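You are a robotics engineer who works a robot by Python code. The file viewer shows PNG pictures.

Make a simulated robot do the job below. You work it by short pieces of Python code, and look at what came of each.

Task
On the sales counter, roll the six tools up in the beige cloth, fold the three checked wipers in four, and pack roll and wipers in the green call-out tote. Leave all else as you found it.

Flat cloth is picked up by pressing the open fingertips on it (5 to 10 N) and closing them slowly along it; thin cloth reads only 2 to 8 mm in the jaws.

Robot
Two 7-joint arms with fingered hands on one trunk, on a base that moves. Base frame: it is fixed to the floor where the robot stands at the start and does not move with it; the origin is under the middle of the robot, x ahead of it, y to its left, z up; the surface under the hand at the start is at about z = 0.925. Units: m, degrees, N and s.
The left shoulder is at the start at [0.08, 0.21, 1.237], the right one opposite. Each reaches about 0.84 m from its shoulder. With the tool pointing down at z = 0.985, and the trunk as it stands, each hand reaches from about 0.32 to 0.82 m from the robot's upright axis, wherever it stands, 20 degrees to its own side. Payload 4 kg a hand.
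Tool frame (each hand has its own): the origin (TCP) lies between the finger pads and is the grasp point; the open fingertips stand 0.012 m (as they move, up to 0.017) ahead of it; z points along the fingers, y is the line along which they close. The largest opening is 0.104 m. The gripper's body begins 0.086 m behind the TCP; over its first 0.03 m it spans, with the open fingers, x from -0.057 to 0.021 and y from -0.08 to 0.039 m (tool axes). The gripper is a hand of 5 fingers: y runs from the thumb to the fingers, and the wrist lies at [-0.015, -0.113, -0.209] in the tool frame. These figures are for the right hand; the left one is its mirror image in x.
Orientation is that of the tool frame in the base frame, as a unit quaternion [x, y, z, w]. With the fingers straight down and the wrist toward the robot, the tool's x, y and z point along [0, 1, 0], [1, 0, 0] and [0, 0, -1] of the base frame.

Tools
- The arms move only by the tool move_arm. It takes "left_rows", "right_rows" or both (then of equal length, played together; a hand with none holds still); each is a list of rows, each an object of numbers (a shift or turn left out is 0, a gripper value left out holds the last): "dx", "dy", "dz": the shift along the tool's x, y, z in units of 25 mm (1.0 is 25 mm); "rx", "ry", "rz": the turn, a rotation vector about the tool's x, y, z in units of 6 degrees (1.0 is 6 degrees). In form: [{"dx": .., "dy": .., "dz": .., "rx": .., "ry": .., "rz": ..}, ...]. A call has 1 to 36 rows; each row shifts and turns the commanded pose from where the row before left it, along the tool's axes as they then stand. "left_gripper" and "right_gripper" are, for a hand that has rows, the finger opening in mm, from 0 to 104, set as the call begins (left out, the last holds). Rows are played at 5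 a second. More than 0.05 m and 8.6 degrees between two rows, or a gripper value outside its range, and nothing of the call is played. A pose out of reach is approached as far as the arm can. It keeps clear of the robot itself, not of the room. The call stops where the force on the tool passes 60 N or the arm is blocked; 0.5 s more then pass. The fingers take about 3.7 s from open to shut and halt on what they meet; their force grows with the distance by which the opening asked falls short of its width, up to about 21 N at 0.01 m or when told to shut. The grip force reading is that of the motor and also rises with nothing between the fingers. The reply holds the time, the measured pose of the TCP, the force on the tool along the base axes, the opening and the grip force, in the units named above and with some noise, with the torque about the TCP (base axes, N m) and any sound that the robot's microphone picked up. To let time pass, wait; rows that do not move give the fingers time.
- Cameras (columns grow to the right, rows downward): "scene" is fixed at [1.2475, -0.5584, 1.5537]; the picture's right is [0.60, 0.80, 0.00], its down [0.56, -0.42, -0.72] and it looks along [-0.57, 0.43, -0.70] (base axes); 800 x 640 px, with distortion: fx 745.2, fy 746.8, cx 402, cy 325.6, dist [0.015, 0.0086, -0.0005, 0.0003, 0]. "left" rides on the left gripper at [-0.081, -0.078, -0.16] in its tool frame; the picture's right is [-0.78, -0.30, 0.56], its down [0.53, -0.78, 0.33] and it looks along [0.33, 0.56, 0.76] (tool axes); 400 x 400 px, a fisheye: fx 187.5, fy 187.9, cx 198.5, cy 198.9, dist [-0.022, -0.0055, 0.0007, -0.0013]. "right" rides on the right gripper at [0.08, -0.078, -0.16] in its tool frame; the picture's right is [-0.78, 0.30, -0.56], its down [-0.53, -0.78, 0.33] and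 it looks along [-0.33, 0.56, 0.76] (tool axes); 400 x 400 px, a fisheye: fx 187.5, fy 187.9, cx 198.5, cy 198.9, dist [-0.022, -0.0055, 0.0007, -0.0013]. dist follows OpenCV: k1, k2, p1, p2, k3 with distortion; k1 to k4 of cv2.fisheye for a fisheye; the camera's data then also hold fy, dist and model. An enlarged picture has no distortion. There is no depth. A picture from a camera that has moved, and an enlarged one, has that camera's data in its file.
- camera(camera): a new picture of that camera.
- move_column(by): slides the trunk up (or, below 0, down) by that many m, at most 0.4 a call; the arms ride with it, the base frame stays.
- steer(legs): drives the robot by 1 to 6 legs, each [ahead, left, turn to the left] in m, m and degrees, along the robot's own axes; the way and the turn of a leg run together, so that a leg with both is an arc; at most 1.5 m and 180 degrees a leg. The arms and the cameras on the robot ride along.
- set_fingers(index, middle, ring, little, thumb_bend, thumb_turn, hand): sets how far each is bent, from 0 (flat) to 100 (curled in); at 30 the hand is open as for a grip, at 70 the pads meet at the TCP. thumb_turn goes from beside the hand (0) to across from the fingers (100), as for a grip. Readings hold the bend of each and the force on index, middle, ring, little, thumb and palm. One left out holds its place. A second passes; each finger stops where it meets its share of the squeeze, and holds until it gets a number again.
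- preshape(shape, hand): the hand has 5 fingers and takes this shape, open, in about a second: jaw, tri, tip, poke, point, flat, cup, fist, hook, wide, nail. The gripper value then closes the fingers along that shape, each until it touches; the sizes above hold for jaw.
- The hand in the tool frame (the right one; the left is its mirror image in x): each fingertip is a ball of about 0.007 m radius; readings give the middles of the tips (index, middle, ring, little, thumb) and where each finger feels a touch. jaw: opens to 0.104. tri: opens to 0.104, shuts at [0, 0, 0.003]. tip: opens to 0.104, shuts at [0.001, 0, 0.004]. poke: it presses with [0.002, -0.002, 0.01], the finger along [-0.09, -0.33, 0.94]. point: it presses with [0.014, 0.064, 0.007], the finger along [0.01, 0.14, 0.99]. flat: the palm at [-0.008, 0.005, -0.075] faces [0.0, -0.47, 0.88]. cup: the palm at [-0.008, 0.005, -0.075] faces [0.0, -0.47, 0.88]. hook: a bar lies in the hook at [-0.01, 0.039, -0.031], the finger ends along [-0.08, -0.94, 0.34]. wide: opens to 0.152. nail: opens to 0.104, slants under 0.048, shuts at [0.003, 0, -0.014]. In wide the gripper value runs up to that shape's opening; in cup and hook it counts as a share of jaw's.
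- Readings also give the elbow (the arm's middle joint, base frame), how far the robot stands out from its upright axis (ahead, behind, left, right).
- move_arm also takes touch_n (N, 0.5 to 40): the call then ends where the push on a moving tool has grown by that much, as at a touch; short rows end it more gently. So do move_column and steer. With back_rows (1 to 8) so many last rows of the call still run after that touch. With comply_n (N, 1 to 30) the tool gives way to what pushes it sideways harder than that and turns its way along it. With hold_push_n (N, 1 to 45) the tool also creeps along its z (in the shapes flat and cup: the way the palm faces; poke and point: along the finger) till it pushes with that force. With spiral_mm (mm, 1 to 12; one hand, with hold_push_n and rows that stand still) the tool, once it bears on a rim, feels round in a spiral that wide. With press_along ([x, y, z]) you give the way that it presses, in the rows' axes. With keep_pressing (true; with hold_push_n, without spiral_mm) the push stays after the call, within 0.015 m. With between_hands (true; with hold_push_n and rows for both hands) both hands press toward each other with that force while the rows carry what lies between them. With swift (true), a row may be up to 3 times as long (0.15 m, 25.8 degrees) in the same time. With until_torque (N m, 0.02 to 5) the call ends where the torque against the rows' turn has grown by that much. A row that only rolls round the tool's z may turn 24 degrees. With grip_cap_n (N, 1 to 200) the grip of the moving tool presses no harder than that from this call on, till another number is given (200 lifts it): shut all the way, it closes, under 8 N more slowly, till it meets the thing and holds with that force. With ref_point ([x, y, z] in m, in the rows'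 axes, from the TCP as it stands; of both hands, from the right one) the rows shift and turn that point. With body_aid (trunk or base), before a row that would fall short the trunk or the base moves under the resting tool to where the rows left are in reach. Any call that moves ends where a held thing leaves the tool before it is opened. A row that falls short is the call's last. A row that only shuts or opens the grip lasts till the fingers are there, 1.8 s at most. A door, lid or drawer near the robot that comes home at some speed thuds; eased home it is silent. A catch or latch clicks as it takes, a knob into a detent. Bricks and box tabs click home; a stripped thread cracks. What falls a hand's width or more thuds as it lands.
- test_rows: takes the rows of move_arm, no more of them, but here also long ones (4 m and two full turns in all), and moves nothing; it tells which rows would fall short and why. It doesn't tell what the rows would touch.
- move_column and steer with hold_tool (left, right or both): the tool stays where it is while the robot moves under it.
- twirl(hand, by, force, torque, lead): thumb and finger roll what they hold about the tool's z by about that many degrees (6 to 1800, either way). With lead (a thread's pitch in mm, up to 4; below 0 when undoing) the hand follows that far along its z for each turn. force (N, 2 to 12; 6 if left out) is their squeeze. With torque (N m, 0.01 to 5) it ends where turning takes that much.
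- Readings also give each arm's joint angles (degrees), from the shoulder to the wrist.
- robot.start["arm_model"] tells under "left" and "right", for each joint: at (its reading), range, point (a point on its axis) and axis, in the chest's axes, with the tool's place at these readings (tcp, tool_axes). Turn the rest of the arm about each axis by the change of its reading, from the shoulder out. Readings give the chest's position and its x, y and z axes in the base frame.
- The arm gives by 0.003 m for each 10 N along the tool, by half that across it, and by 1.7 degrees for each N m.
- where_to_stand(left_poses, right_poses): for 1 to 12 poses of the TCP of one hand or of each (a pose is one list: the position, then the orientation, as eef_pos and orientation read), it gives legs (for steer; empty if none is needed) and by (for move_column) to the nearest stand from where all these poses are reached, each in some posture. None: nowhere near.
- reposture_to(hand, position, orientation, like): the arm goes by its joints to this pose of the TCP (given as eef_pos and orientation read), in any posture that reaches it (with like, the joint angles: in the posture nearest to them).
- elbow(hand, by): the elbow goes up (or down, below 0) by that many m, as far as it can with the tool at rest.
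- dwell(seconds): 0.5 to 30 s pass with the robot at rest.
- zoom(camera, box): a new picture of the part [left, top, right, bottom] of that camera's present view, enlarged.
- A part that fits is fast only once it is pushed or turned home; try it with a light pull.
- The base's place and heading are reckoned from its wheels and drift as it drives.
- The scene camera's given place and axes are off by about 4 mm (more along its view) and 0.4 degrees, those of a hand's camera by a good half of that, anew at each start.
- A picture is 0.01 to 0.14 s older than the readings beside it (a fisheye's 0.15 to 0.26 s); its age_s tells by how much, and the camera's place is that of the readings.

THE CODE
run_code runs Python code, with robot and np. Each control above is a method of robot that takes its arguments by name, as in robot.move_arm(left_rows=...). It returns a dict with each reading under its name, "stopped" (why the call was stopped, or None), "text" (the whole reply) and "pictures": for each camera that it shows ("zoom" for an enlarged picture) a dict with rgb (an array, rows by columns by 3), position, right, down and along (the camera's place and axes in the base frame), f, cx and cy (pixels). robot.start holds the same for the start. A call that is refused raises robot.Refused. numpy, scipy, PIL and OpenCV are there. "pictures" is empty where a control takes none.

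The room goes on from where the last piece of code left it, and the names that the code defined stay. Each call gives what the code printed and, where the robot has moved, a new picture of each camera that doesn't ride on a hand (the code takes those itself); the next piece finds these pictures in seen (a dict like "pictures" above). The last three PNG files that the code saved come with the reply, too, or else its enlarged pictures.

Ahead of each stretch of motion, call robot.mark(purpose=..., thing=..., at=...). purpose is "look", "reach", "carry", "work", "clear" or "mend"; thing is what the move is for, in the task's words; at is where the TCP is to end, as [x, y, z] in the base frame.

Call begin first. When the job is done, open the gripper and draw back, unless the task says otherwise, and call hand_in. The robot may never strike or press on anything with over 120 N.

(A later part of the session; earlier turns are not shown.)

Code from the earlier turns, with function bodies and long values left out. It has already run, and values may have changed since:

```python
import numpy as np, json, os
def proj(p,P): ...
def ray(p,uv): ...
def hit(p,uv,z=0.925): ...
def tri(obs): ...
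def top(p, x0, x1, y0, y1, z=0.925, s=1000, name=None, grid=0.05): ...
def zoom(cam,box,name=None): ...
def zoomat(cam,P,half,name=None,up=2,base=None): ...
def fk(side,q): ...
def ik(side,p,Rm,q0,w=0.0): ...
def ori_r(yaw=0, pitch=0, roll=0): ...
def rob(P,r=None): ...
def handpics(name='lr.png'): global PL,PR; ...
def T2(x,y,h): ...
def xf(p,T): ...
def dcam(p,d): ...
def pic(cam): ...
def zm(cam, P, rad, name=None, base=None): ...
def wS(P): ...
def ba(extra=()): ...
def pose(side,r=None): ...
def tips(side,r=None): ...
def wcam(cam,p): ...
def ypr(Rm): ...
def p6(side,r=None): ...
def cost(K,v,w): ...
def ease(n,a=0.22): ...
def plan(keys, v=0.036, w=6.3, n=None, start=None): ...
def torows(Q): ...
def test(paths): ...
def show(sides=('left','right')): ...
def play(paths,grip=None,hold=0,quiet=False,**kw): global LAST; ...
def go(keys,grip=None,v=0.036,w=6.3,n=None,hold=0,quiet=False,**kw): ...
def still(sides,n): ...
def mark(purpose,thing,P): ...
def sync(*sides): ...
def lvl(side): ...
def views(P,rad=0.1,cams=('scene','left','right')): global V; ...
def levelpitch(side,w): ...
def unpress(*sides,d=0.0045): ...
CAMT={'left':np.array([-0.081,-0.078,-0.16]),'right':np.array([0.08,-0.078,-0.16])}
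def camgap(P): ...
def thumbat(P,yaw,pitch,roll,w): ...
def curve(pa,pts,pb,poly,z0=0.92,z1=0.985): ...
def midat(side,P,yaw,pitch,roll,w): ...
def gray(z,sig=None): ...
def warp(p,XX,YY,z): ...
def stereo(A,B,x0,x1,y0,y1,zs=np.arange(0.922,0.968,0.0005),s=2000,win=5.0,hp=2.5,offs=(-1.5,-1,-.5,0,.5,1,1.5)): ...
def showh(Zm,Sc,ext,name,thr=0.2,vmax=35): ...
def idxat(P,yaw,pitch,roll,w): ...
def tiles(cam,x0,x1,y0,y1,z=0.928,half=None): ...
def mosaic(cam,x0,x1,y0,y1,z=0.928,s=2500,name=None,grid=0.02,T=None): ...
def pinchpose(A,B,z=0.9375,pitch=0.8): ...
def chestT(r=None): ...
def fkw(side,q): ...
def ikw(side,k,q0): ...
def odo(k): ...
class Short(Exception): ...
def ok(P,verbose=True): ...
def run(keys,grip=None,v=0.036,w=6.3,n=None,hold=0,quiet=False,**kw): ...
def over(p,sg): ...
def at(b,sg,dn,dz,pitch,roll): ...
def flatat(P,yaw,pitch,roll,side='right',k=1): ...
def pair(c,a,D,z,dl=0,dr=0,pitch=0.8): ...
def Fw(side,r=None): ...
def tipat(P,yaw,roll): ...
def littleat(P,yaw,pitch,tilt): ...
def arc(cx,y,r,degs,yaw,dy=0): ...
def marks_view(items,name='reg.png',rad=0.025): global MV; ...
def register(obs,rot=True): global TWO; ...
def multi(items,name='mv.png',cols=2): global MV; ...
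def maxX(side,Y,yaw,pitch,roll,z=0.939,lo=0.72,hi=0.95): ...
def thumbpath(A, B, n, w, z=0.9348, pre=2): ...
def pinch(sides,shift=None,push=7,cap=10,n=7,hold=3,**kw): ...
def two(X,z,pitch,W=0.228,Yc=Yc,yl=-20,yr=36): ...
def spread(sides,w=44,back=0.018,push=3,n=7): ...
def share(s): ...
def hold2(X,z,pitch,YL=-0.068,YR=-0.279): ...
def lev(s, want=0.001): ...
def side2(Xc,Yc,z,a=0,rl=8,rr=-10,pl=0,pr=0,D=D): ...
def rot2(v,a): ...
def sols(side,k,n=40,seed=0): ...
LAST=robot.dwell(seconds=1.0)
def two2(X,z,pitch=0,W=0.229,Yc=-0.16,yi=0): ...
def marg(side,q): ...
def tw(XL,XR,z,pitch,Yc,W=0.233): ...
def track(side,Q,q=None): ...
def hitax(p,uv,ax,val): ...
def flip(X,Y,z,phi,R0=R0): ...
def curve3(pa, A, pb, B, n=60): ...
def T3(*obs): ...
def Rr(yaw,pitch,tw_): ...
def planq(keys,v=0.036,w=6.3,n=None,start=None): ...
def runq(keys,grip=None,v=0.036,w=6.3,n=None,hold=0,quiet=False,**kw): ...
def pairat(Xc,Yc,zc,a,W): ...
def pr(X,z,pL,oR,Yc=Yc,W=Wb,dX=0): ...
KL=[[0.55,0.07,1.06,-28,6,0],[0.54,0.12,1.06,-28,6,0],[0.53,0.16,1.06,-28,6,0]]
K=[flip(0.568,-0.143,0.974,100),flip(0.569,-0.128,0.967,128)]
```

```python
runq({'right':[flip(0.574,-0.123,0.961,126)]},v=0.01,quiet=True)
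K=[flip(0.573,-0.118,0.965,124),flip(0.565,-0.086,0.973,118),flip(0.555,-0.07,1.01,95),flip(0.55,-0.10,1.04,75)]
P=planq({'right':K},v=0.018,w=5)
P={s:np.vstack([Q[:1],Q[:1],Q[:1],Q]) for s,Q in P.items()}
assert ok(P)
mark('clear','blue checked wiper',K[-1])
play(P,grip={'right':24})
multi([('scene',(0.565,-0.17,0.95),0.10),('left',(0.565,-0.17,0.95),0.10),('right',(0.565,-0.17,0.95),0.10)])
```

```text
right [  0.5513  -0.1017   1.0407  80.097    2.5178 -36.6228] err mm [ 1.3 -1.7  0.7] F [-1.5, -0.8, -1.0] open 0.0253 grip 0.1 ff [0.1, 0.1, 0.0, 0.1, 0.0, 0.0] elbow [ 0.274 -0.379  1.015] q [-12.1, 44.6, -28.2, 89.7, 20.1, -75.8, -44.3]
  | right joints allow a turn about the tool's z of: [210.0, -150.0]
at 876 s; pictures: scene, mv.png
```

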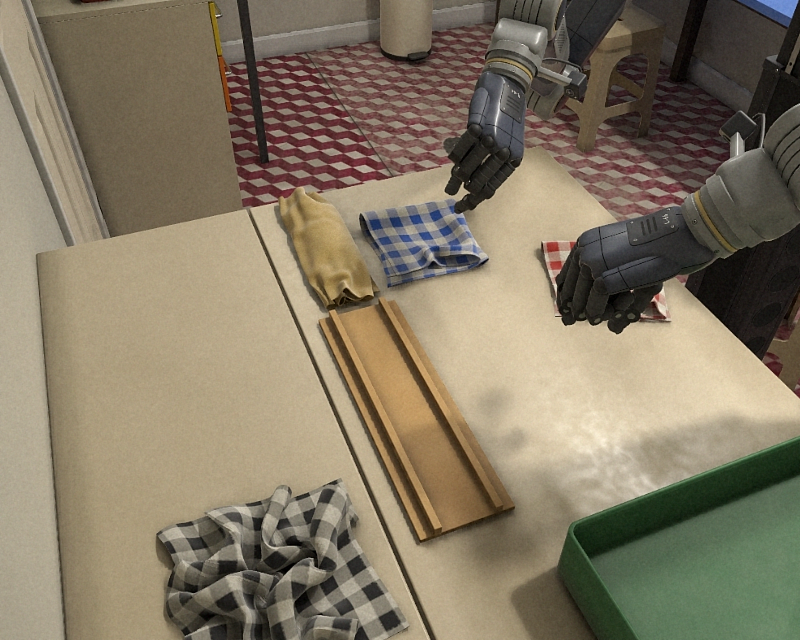

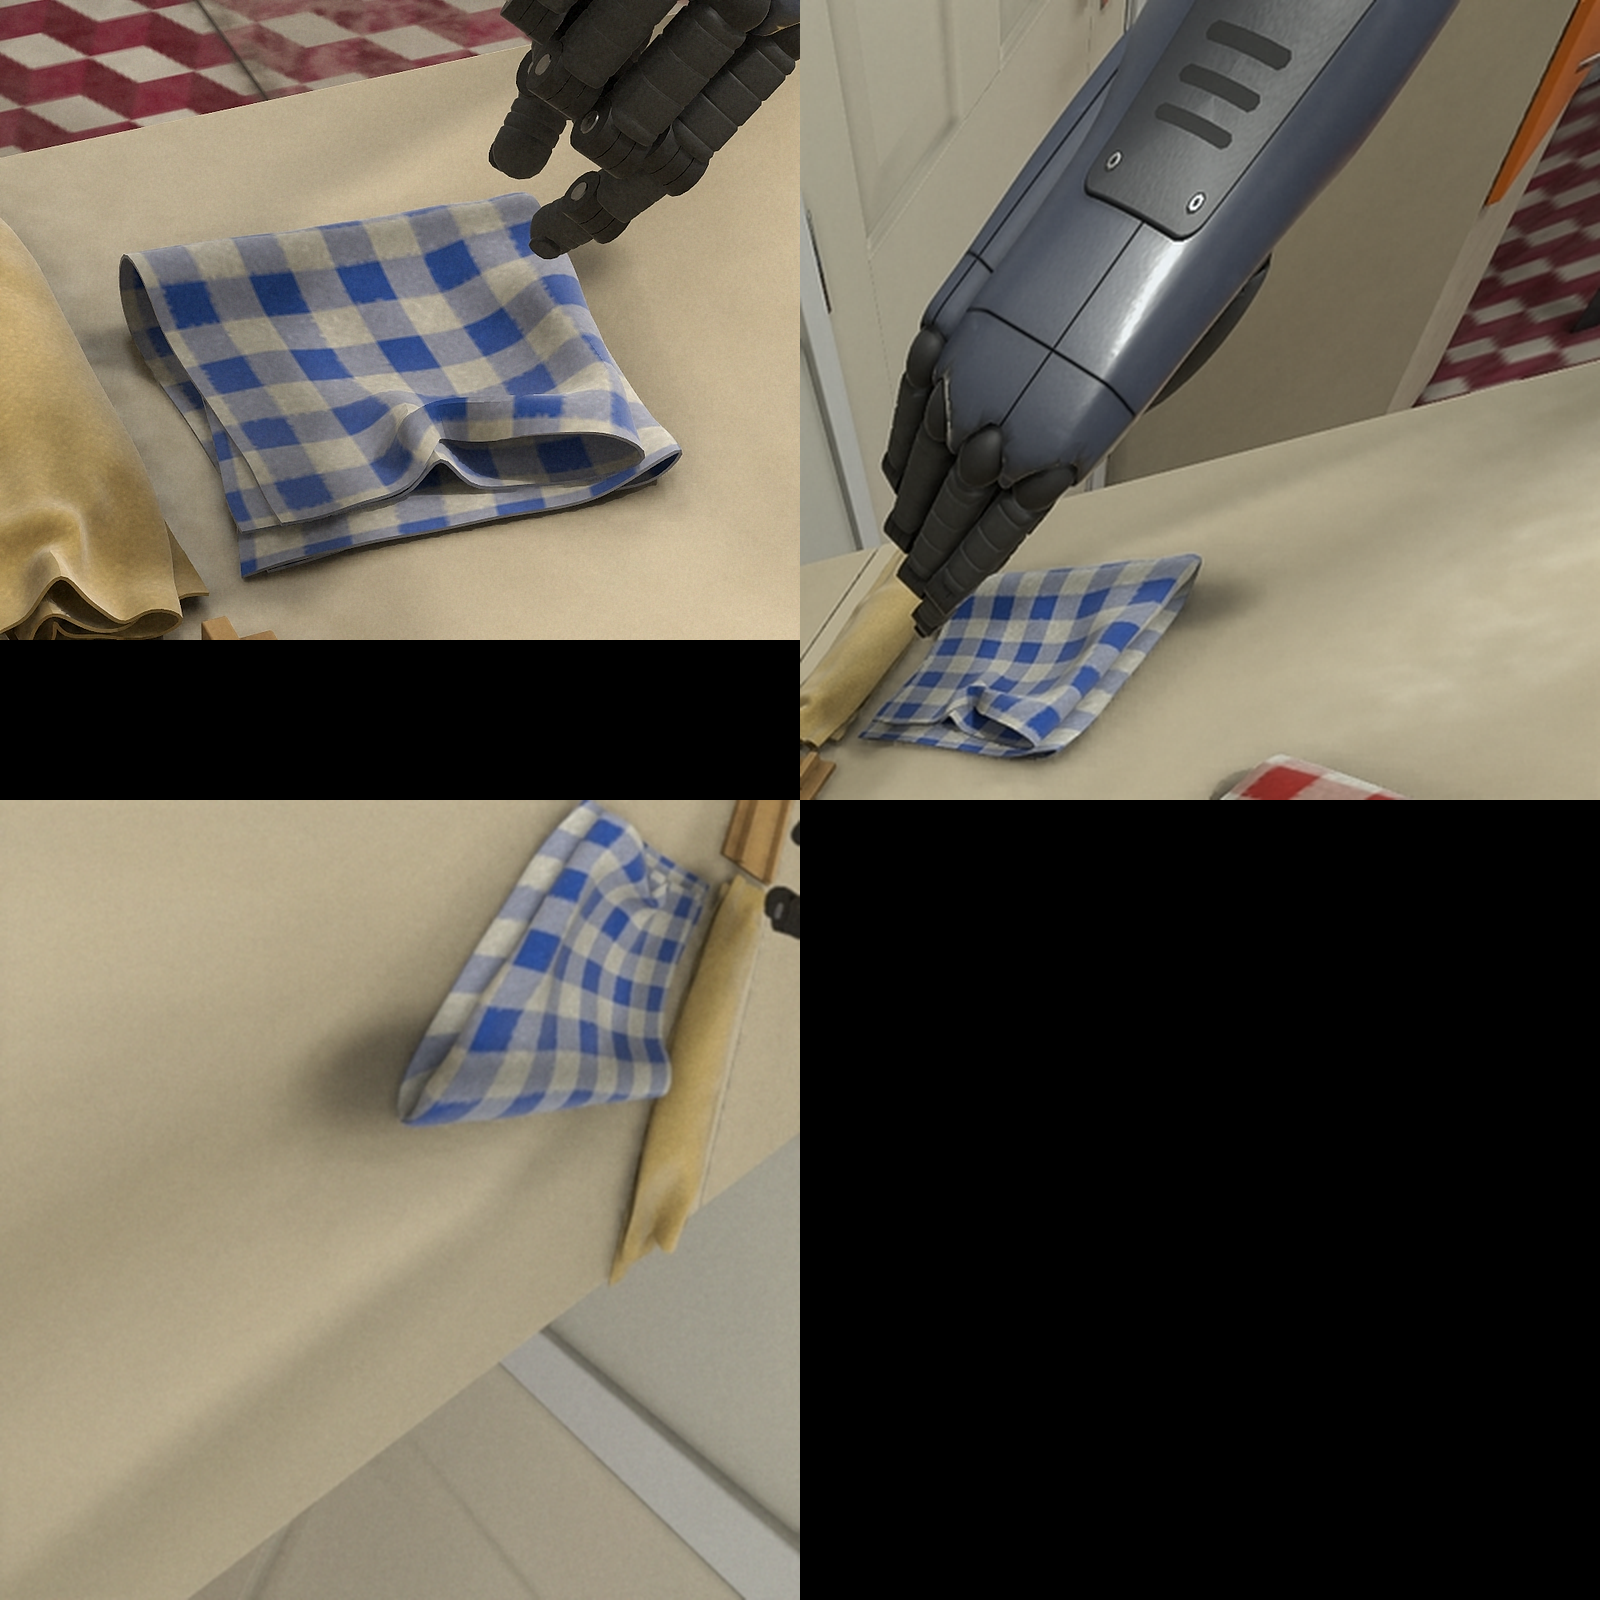

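```python
for Y in (0.10,0.02,-0.08,-0.17):
  for yaw,pitch in ((-45,70),(-60,70),(-70,60)):
    k=[0.274,Y,0.925,yaw,pitch,0]
    s=sols('left',k,n=14); s=[x for x in s if x[1][5]<0 and x[1][4]>0]
    cam=np.array(k[:3])+ori_r(*k[3:])@CAMT['left']
    print(Y,yaw,pitch,'cam',np.round(cam,2),[(round(m),np.round(q).tolist(),np.round(e,2).tolist()) for m,q,e in s[:1]])
print(LAST['text'])
```

```text
0.1 -45 70 cam [0.09 0.17 0.91] [(10, [-22.0, -26.0, 70.0, 78.0, 129.0, -105.0, -106.0], [-0.06, 0.05, 0.97])]
0.1 -60 70 cam [0.12 0.21 0.91] [(7, [-49.0, -34.0, 78.0, 70.0, 138.0, -108.0, -110.0], [-0.05, 0.13, 0.99])]
0.1 -70 60 cam [0.14 0.24 0.94] [(10, [-60.0, -43.0, 79.0, 73.0, 137.0, -105.0, -109.0], [-0.04, 0.18, 1.02])]
0.02 -45 70 cam [0.09 0.09 0.91] [(17, [2.0, -29.0, 41.0, 90.0, 125.0, -98.0, -111.0], [-0.08, -0.01, 0.99])]
0.02 -60 70 cam [0.12 0.13 0.91] [(3, [-11.0, -19.0, 56.0, 83.0, 118.0, -112.0, -102.0], [-0.03, 0.02, 0.96])]
0.02 -70 60 cam [0.14 0.16 0.94] [(12, [-41.0, -30.0, 69.0, 87.0, 122.0, -103.0, -102.0], [-0.05, 0.1, 0.98])]
-0.08 -45 70 cam [ 0.09 -0.01  0.91] [(26, [8.0, -40.0, 17.0, 98.0, 126.0, -84.0, -124.0], [-0.12, -0.02, 1.02])]
-0.08 -60 70 cam [0.12 0.03 0.91] [(22, [-3.0, -31.0, 27.0, 94.0, 122.0, -93.0, -114.0], [-0.09, 0.01, 0.99])]
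-0.08 -70 60 cam [0.14 0.06 0.94] [(20, [-13.0, -26.0, 36.0, 99.0, 112.0, -95.0, -102.0], [-0.07, 0.03, 0.98])]
-0.17 -45 70 cam [ 0.09 -0.1   0.91] [(22, [11.0, -44.0, -2.0, 101.0, 124.0, -71.0, -136.0], [-0.14, -0.03, 1.04])]
-0.17 -60 70 cam [ 0.12 -0.06  0.91] [(31, [-2.0, -35.0, 7.0, 98.0, 121.0, -77.0, -123.0], [-0.11, 0.02, 1.01])]
-0.17 -70 60 cam [ 0.14 -0.03  0.94] [(35, [-13.0, -31.0, 16.0, 104.0, 110.0, -76.0, -108.0], [-0.09, 0.05, 0.99])]
time_s: 875.8
left_eef_pos: [0.9651, -0.0846, 1.0617]
left_orientation: [0.929, -0.367, -0.017, 0.048]
left_contact_force: [-1.6, 0.3, 1.3]
left_moment: [0.13, -0.46, -0.08]
left_opening: 0.0308
left_gripper_force: 0.1
left_shape: tip
left_bend: [58.0, 93.0, 95.0, 96.0, 59.0, 100.0]
left_finger forces: [0.0, 0.0, 0.1, 0.0, 0.0, 0.1]
left_fingertips: [[0.0004, 0.022, 0.0046], [0.0083, -0.0048, -0.0468], [0.0248, -0.0067, -0.0552], [0.0374, -0.008, -0.0624], [-0.0001, -0.0231, 0.0026]]
left_joint angles: [72.1, 69.6, -62.6, 87.9, 81.6, -74.5, -20.9]
left_elbow: [1.179, 0.252, 1.128]
right_eef_pos: [0.7057, -0.0365, 1.0407]
right_orientation: [0.805, 0.503, -0.254, 0.186]
right_contact_force: [-1.5, -0.8, -1.0]
right_moment: [0.13, -0.26, 0.15]
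right_opening: 0.0253
right_gripper_force: 0.1
right_shape: tip
right_bend: [60.0, 93.0, 95.0, 96.0, 60.0, 100.0]
right_finger forces: [0.1, 0.1, 0.0, 0.1, 0.0, 0.0]
right_fingertips: [[-0.0007, 0.0201, 0.0045], [-0.0073, -0.0029, -0.0468], [-0.0248, -0.0071, -0.0544], [-0.0367, -0.0076, -0.0619], [0.0002, -0.0203, 0.0031]]
right_joint angles: [-12.1, 44.6, -28.2, 89.7, 20.1, -75.8, -44.3]
right_elbow: [0.511, 0.304, 1.015]
right joints allow a turn about the tool's z of: [210.0, -150.0]
trunk travel left (down, up): [-0.616, 0.224]
robot x, y, heading: [0.7553, 0.5222, -105.2]
stands out: [0.58, 0.27, 0.54, 0.28]
chest position: [0.7569, 0.5188, 1.2406]
chest axes: [[-0.2656, -0.9641, -0.0025], [0.9641, -0.2656, -0.0014], [0.0007, -0.0028, 1.0]]
at 876 s; pictures: none, as the robot has not moved
```

```python
mosaic('scene',0.26,0.68,-0.28,0.14,z=0.935,name='m.png');
for rl in (0,10,-10):
    A=np.array([0.572,-0.168,0.940,90,0.3,rl]); B=np.array([0.326,-0.183,0.940,90,0.3,rl]); A1=A.copy(); A1[2]=0.975
    P=planq({'right':[A1,A,B]},v=0.024); print(rl,ok(P)); q=np.array(LAST['right_joint angles'])
    for k in P['right']: q,e=ikw('right',k,q)
    print(np.round(q),e,np.round(fkw('right',q)[2][3],2),np.round(B[:3]+ori_r(*B[3:])@CAMT['right'],2))
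```

```text
0 True
[  -4.   17.  -22.  113.   41. -105.  -45.] 0.00011165609361168545 [ 0.15 -0.41  0.95] [ 0.25 -0.26  1.1 ]
10 True
[  -6.   21.  -18.  105.   48. -109.  -41.] 0.00010663792496641862 [ 0.17 -0.41  0.95] [ 0.27 -0.26  1.11]
-10 True
[ -3.  11. -26. 120.  33. -99. -50.] 0.0001287536637312666 [ 0.12 -0.42  0.94] [ 0.22 -0.26  1.08]
at 876 s; pictures: scene, m.png
```

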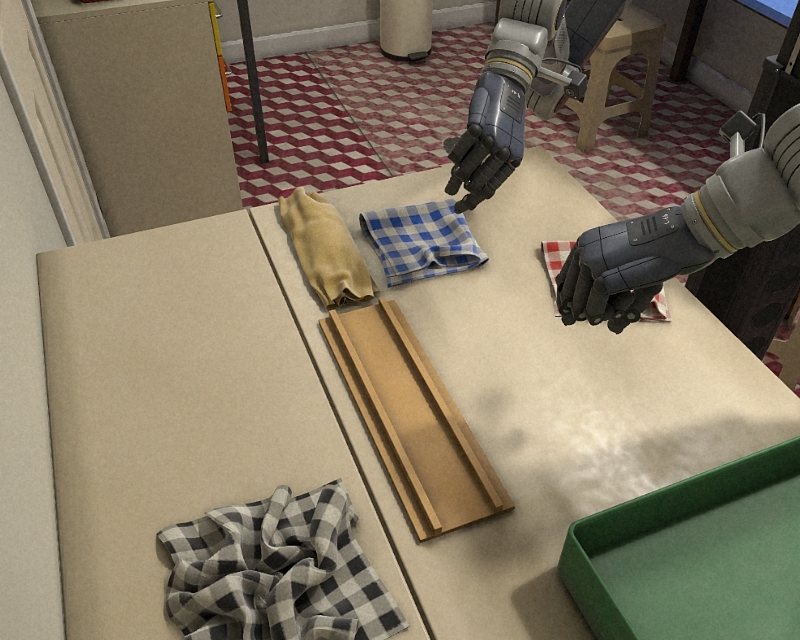

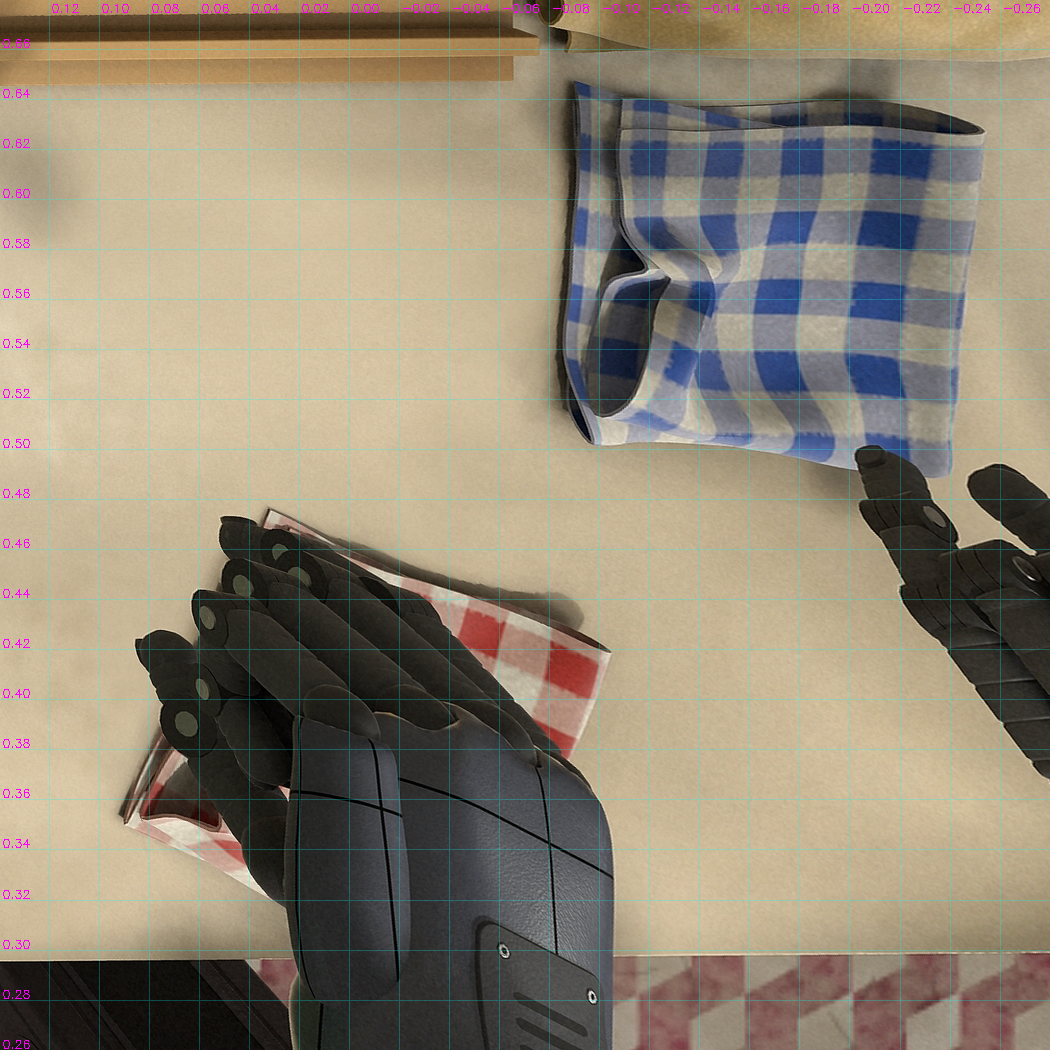

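```python
A=np.array([0.568,-0.172,0.940,90,0.4,-6]); A1=A.copy(); A1[2]=0.972
mark('reach','blue checked wiper',A)
runq({'right':[[0.562,-0.15,1.01,86,1,-18],A1,A]},grip={'right':50},v=0.022,quiet=True)
B=np.array([0.39,-0.20,0.940,90,0.4,-6])
mark('carry','blue checked wiper',[0.326,-0.20,0.94])
runq({'right':[[0.50,-0.195,0.940,90,0.4,-6],B]},v=0.02,hold=1)
print(tips('right')[[0,4]])
multi([('scene',(0.39,-0.2,0.95),0.12),('right',(0.39,-0.2,0.94),0.11)])
```

```text
right [ 0.3901 -0.1999  0.9409 89.4413  0.8955 -5.8495] err mm [0.1 0.1 0.9] F [-0.1, -0.6, 0.7] open 0.0499 grip 0.0 ff [0.0, 0.0, 0.1, 0.1, 0.0, 0.0] elbow [ 0.174 -0.423  0.957] q [2.5, 22.2, -23.9, 106.2, 42.3, -100.2, -52.4]
  | right joints allow a turn about the tool's z of: [120.0, -170.0]
[[ 0.3908 -0.1678  0.9378]
 [ 0.3909 -0.2329  0.9375]]
at 881 s; pictures: scene, mv.png
```

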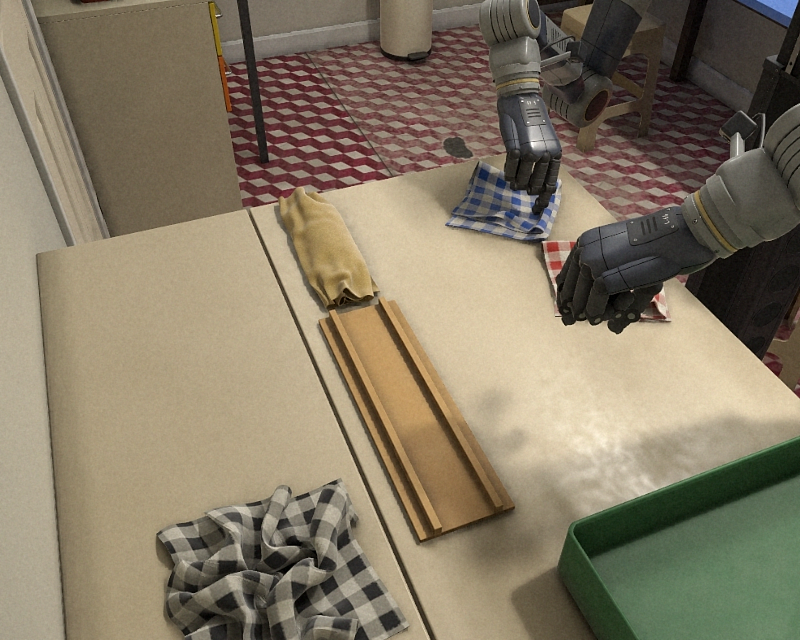

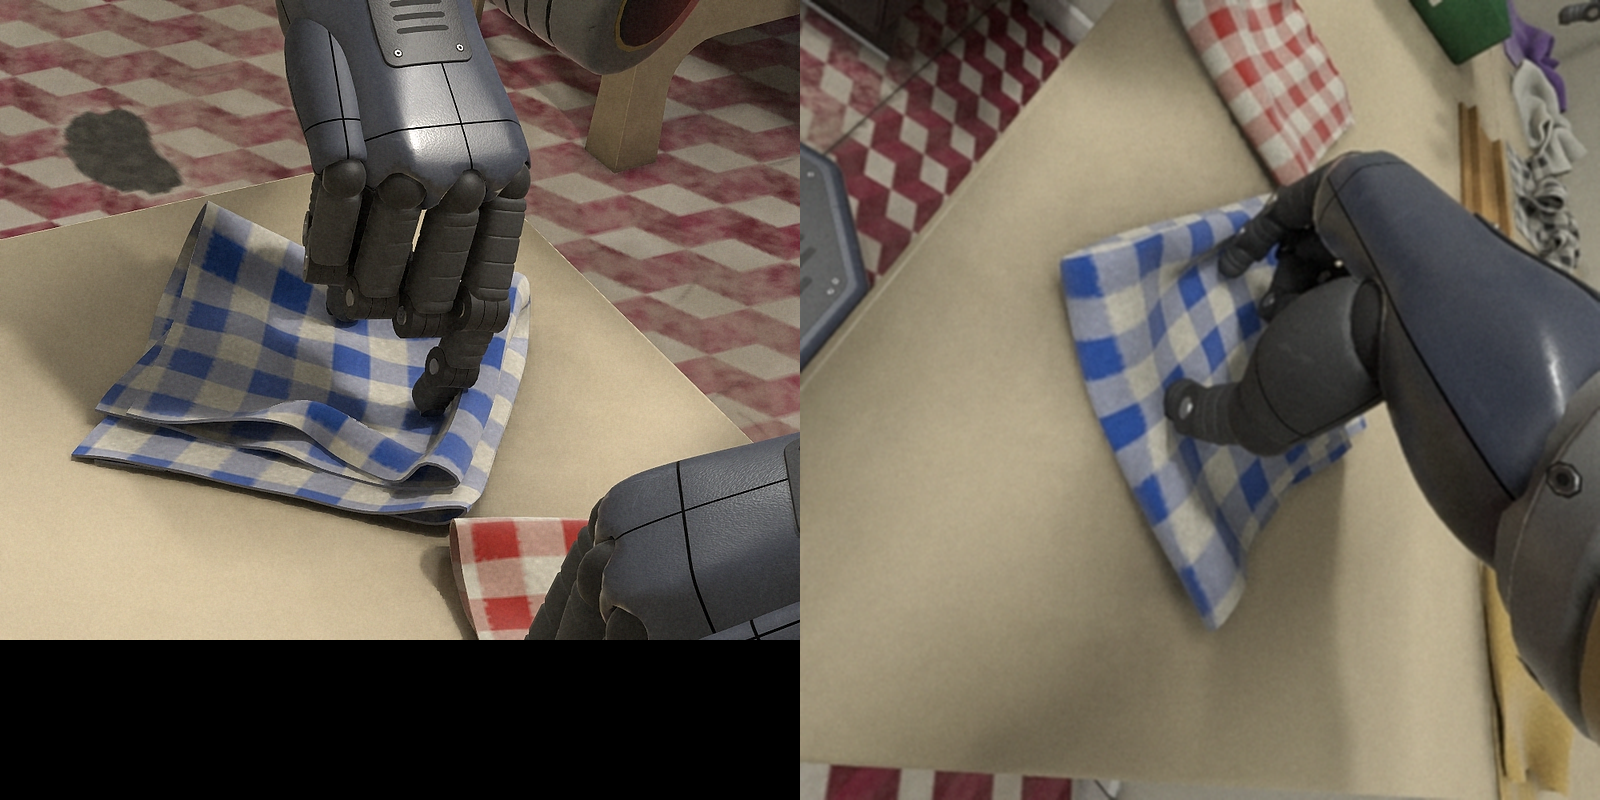

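```python
def thq(x,y,yaw,pitch,roll,z=0.9367,w=50): return thumbat([x,y,z],yaw,pitch,roll,w)
K=[thq(0.390,-0.233,90,-1.8,-6),thq(0.372,-0.242,110,-1.8,-12),thq(0.352,-0.248,129,-1.8,-18)]
print(np.round(K,4))
P=planq({'right':K},v=0.012,w=3.5); assert ok(P); track('right',P['right'][-1:])
play(P,hold=1)
print(tips('right')[[0,4]])
multi([('scene',(0.37,-0.2,0.95),0.12),('right',(0.35,-0.2,0.94),0.11)])
mosaic('right',0.24,0.50,-0.32,-0.06,z=0.935,name='m.png');
```

```text
[[  0.3897  -0.2009   0.9385  90.      -1.8     -6.    ]
 [  0.3605  -0.2121   0.9384 110.      -1.8    -12.    ]
 [  0.3311  -0.2236   0.9384 129.      -1.8    -18.    ]]
[  0.331  -0.224   0.938 129.     -1.8   -18.   ] e 0.0 q [   9.   17.  -27.  111.   53. -114.  -90.] elb [ 0.15 -0.43  0.95] wr [ 0.36 -0.34  1.15]
right [  0.3315  -0.2231   0.9398 128.7455  -1.4868 -17.8944] err mm [0.3 0.5 1.4] F [-0.2, -1.7, 2.6] open 0.048 grip 0.2 ff [0.1, 0.1, 0.0, 0.0, 0.0, 0.0] elbow [ 0.15  -0.432  0.95 ] q [9.2, 17.6, -27.2, 111.8, 53.3, -113.9, -89.2]
  | right joints allow a turn about the tool's z of: [110.0, -200.0]
[[ 0.3127 -0.1979  0.9336]
 [ 0.3535 -0.2478  0.938 ]]
at 884 s; pictures: scene, mv.png, m.png
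```

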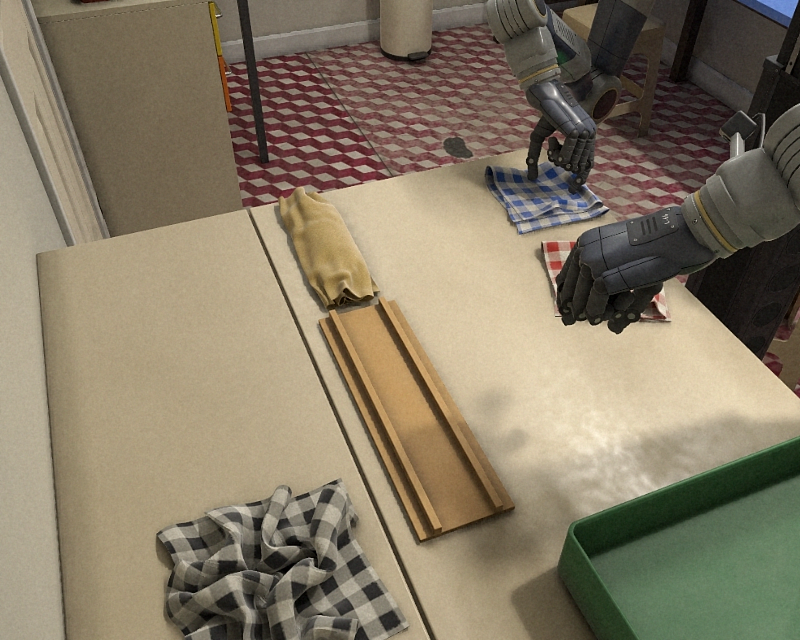

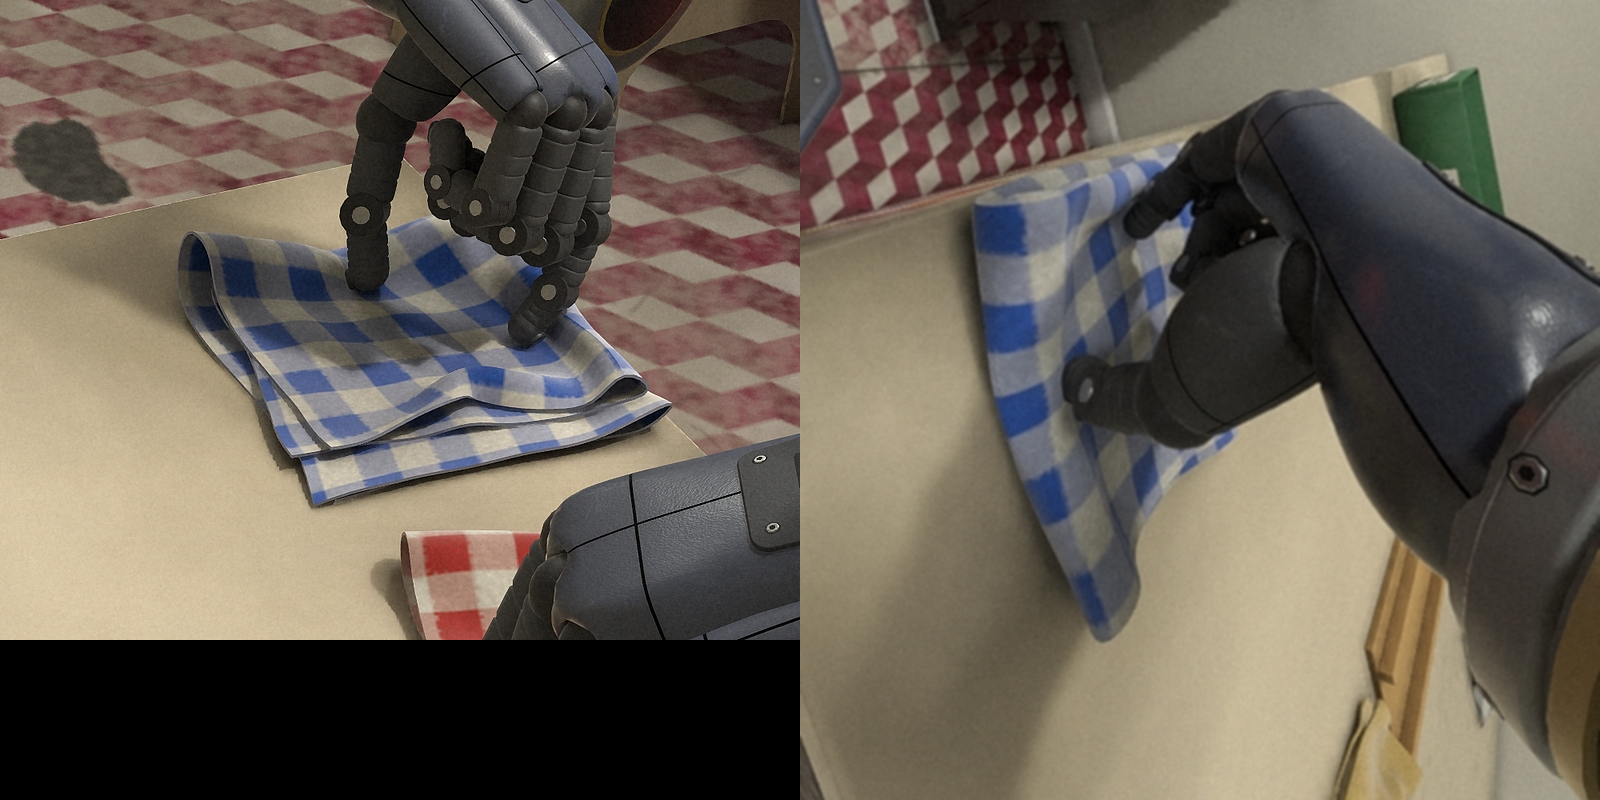

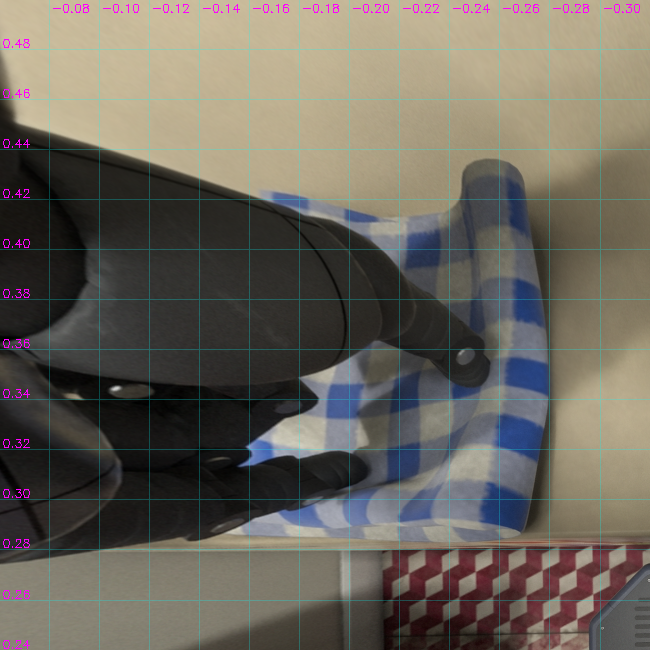

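```python
K=[thq(0.319,-0.248,131,0,-26,z=0.9362)]
P=planq({'right':K},v=0.010,w=3.5); assert ok(P); track('right',P['right'][-1:])
play(P,hold=1)
a=K[0].copy(); a[2]+=0.03
mark('clear','blue checked wiper',[0.42,-0.22,1.05])
runq({'right':[a,[0.36,-0.23,1.01,105,2,-20],[0.42,-0.22,1.05,70,2,0]]},v=0.028,w=7,hold=1)
multi([('scene',(0.33,-0.2,0.95),0.12),('right',(0.33,-0.2,0.94),0.11)])
mosaic('scene',0.22,0.50,-0.32,-0.06,z=0.935,name='m.png');
```

```text
[  0.297  -0.225   0.939 131.     -0.    -26.   ] e 0.0 q [  13.    6.  -25.  121.   52. -113. -101.] elb [ 0.09 -0.42  0.94] wr [ 0.31 -0.36  1.13]
right [  0.2978  -0.2242   0.9397 130.5057   0.0481 -25.9689] err mm [0.7 0.4 1. ] F [-1.1, -1.5, 1.6] open 0.0504 grip 0.0 ff [0.0, 0.0, 0.0, 0.1, 0.0, 0.1] elbow [ 0.088 -0.422  0.941] q [13.1, 5.6, -26.1, 121.2, 51.9, -112.4, -99.6]
  | right joints allow a turn about the tool's z of: [70.0, -220.0]
right [ 0.4205 -0.2207  1.0499 69.6706  2.3618  0.3326] err mm [ 0.5 -0.7 -0.1] F [0.1, -1.2, -0.1] open 0.0504 grip 0.0 ff [0.0, 0.0, 0.0, 0.0, 0.1, 0.0] elbow [ 0.261 -0.449  1.006] q [9.0, 41.8, -27.0, 108.2, 51.6, -107.2, -20.1]
  | right joints allow a turn about the tool's z of: [60.0, -170.0]
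at 889 s; pictures: scene, mv.png, m.png
```

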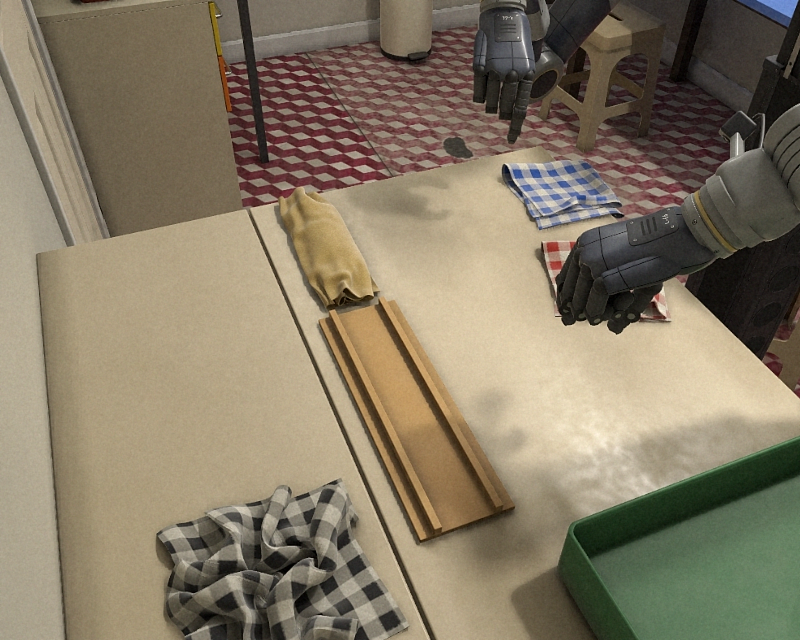

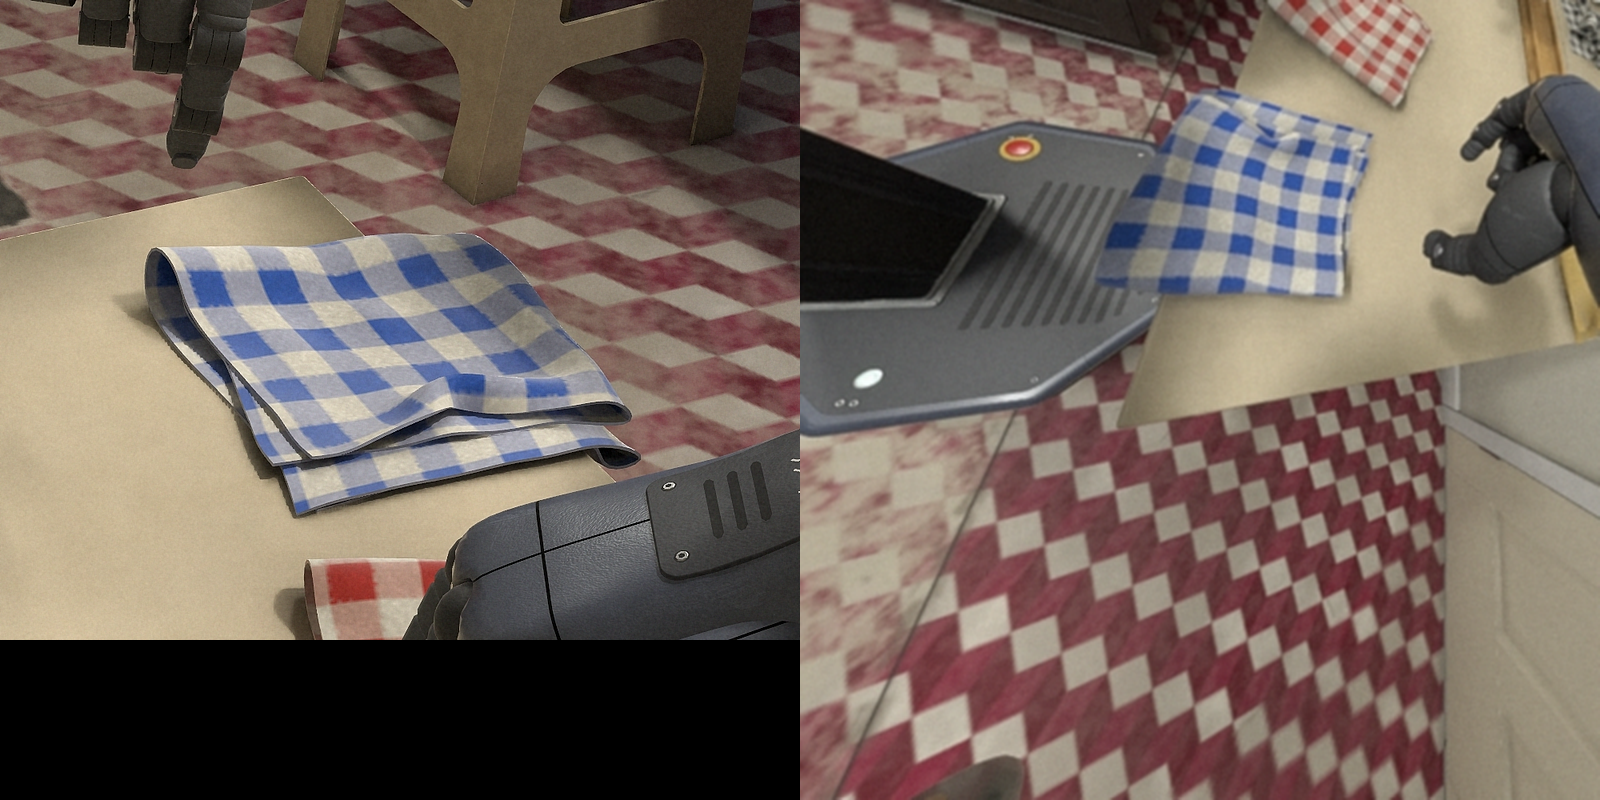

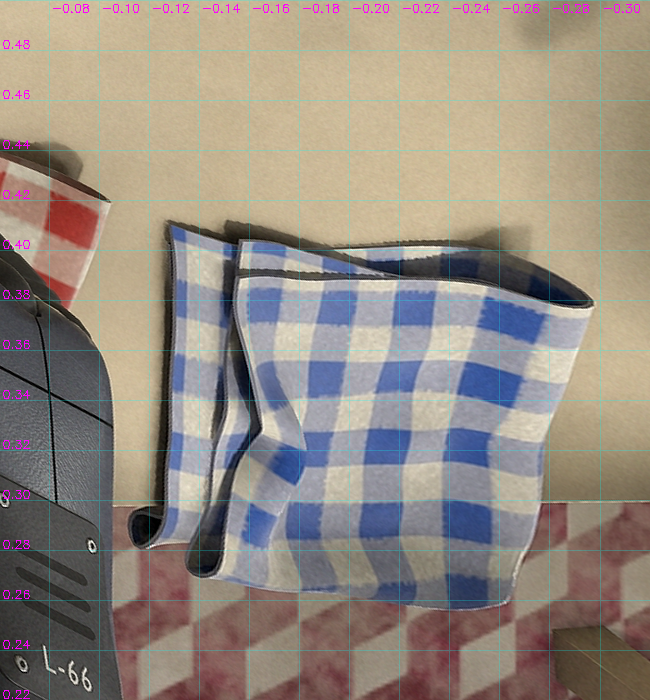

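```python
multi([('scene',(0.81,0.21,0.945),0.07),('left',(0.82,0.22,0.94),0.09),('right',(0.82,0.22,0.94),0.11)])
```

```text
at 889 s; pictures: mv.png
```

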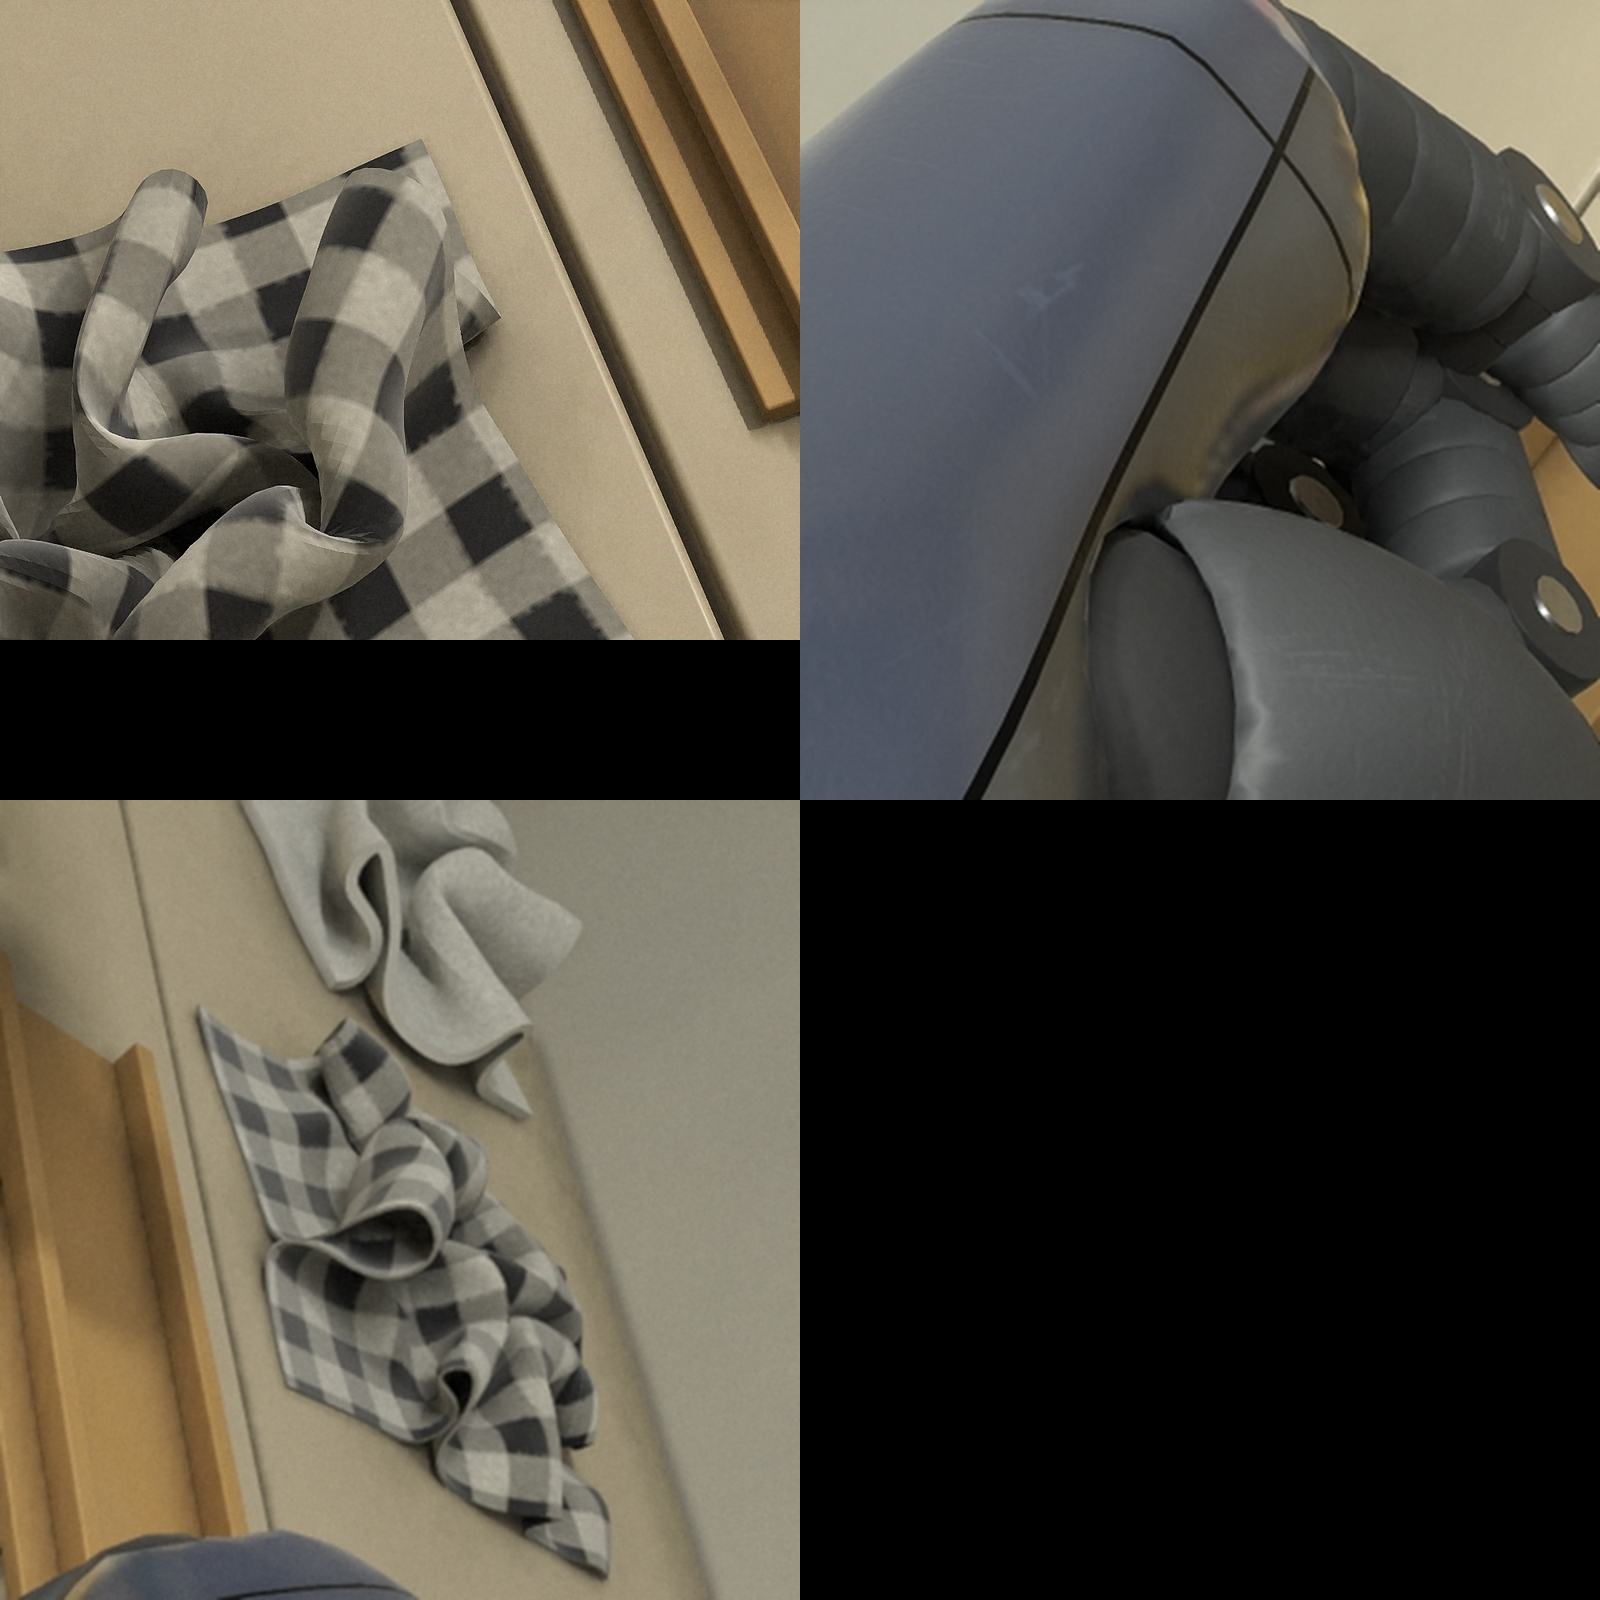

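```python
Bc=[(200,1008),(240,1120),(272,1230),(310,1238),(360,1218),(410,1207),(438,1225),(438,1255),(410,1275),(360,1272),(315,1247),(280,1243),(266,1270),(287,1385)]
curve3(MV[0],[(520,465),(475,385),(455,300),(450,240),(435,200),(410,172),(500,316),(422,141)],MV[2],[(u,v-800) for u,v in Bc])
for k in ([0.81,0.205,0.953,-60,0,50],[0.81,0.205,0.953,-50,0,50],[0.81,0.205,0.953,-55,0,58],[0.81,0.205,0.953,110,0,-50],[0.81,0.205,0.953,90,0,-55]):
    s=sols('left',k,n=12); print(k,[(round(m),np.round(q).tolist(),np.round(e,2).tolist()) for m,q,e in s[:2]])
```

```text
(520, 465) [([0.794, 0.241, 0.927], [261.0, 392.0])]
(475, 385) [([0.798, 0.222, 0.931], [286.0, 433.0])]
(455, 300) [([0.798, 0.211, 0.947], [334.0, 429.0]), ([0.797, 0.207, 0.941], [318.0, 449.0]), ([0.794, 0.196, 0.923], [272.0, 503.0])]
(450, 240) [([0.796, 0.204, 0.96], [368.0, 416.0]), ([0.794, 0.196, 0.947], [335.0, 458.0]), ([0.791, 0.182, 0.925], [277.0, 528.0])]
(435, 200) [([0.798, 0.2, 0.97], [400.0, 409.0]), ([0.795, 0.188, 0.952], [353.0, 468.0]), ([0.79, 0.171, 0.925], [281.0, 555.0])]
(410, 172) [([0.801, 0.195, 0.975], [424.0, 416.0]), ([0.799, 0.184, 0.958], [380.0, 473.0])]
(500, 316) [([0.788, 0.212, 0.937], [288.0, 433.0]), ([0.788, 0.21, 0.934], [281.0, 443.0]), ([0.788, 0.209, 0.933], [279.0, 445.0])]
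(422, 141) [([0.797, 0.19, 0.977], [426.0, 417.0]), ([0.794, 0.179, 0.961], [382.0, 473.0])]
[0.81, 0.205, 0.953, -60, 0, 50] []
[0.81, 0.205, 0.953, -50, 0, 50] [(14, [18.0, 68.0, 3.0, 16.0, -144.0, 33.0, 70.0], [0.34, 0.1, 1.11]), (14, [27.0, 75.0, -79.0, 16.0, -70.0, 24.0, 76.0], [0.33, 0.16, 1.16])]
[0.81, 0.205, 0.953, -55, 0, 58] [(19, [18.0, 63.0, 9.0, 21.0, -137.0, 33.0, 52.0], [0.33, 0.09, 1.09]), (19, [30.0, 71.0, -75.0, 21.0, -63.0, 20.0, 57.0], [0.31, 0.17, 1.14])]
[0.81, 0.205, 0.953, 110, 0, -50] []
[0.81, 0.205, 0.953, 90, 0, -55] [(18, [3.0, 64.0, 34.0, 20.0, 97.0, 33.0, -50.0], [0.34, 0.01, 1.09]), (18, [-1.0, 76.0, 114.0, 20.0, 2.0, 23.0, -33.0], [0.37, -0.01, 1.18])]
at 889 s; pictures: none, as the robot has not moved
```

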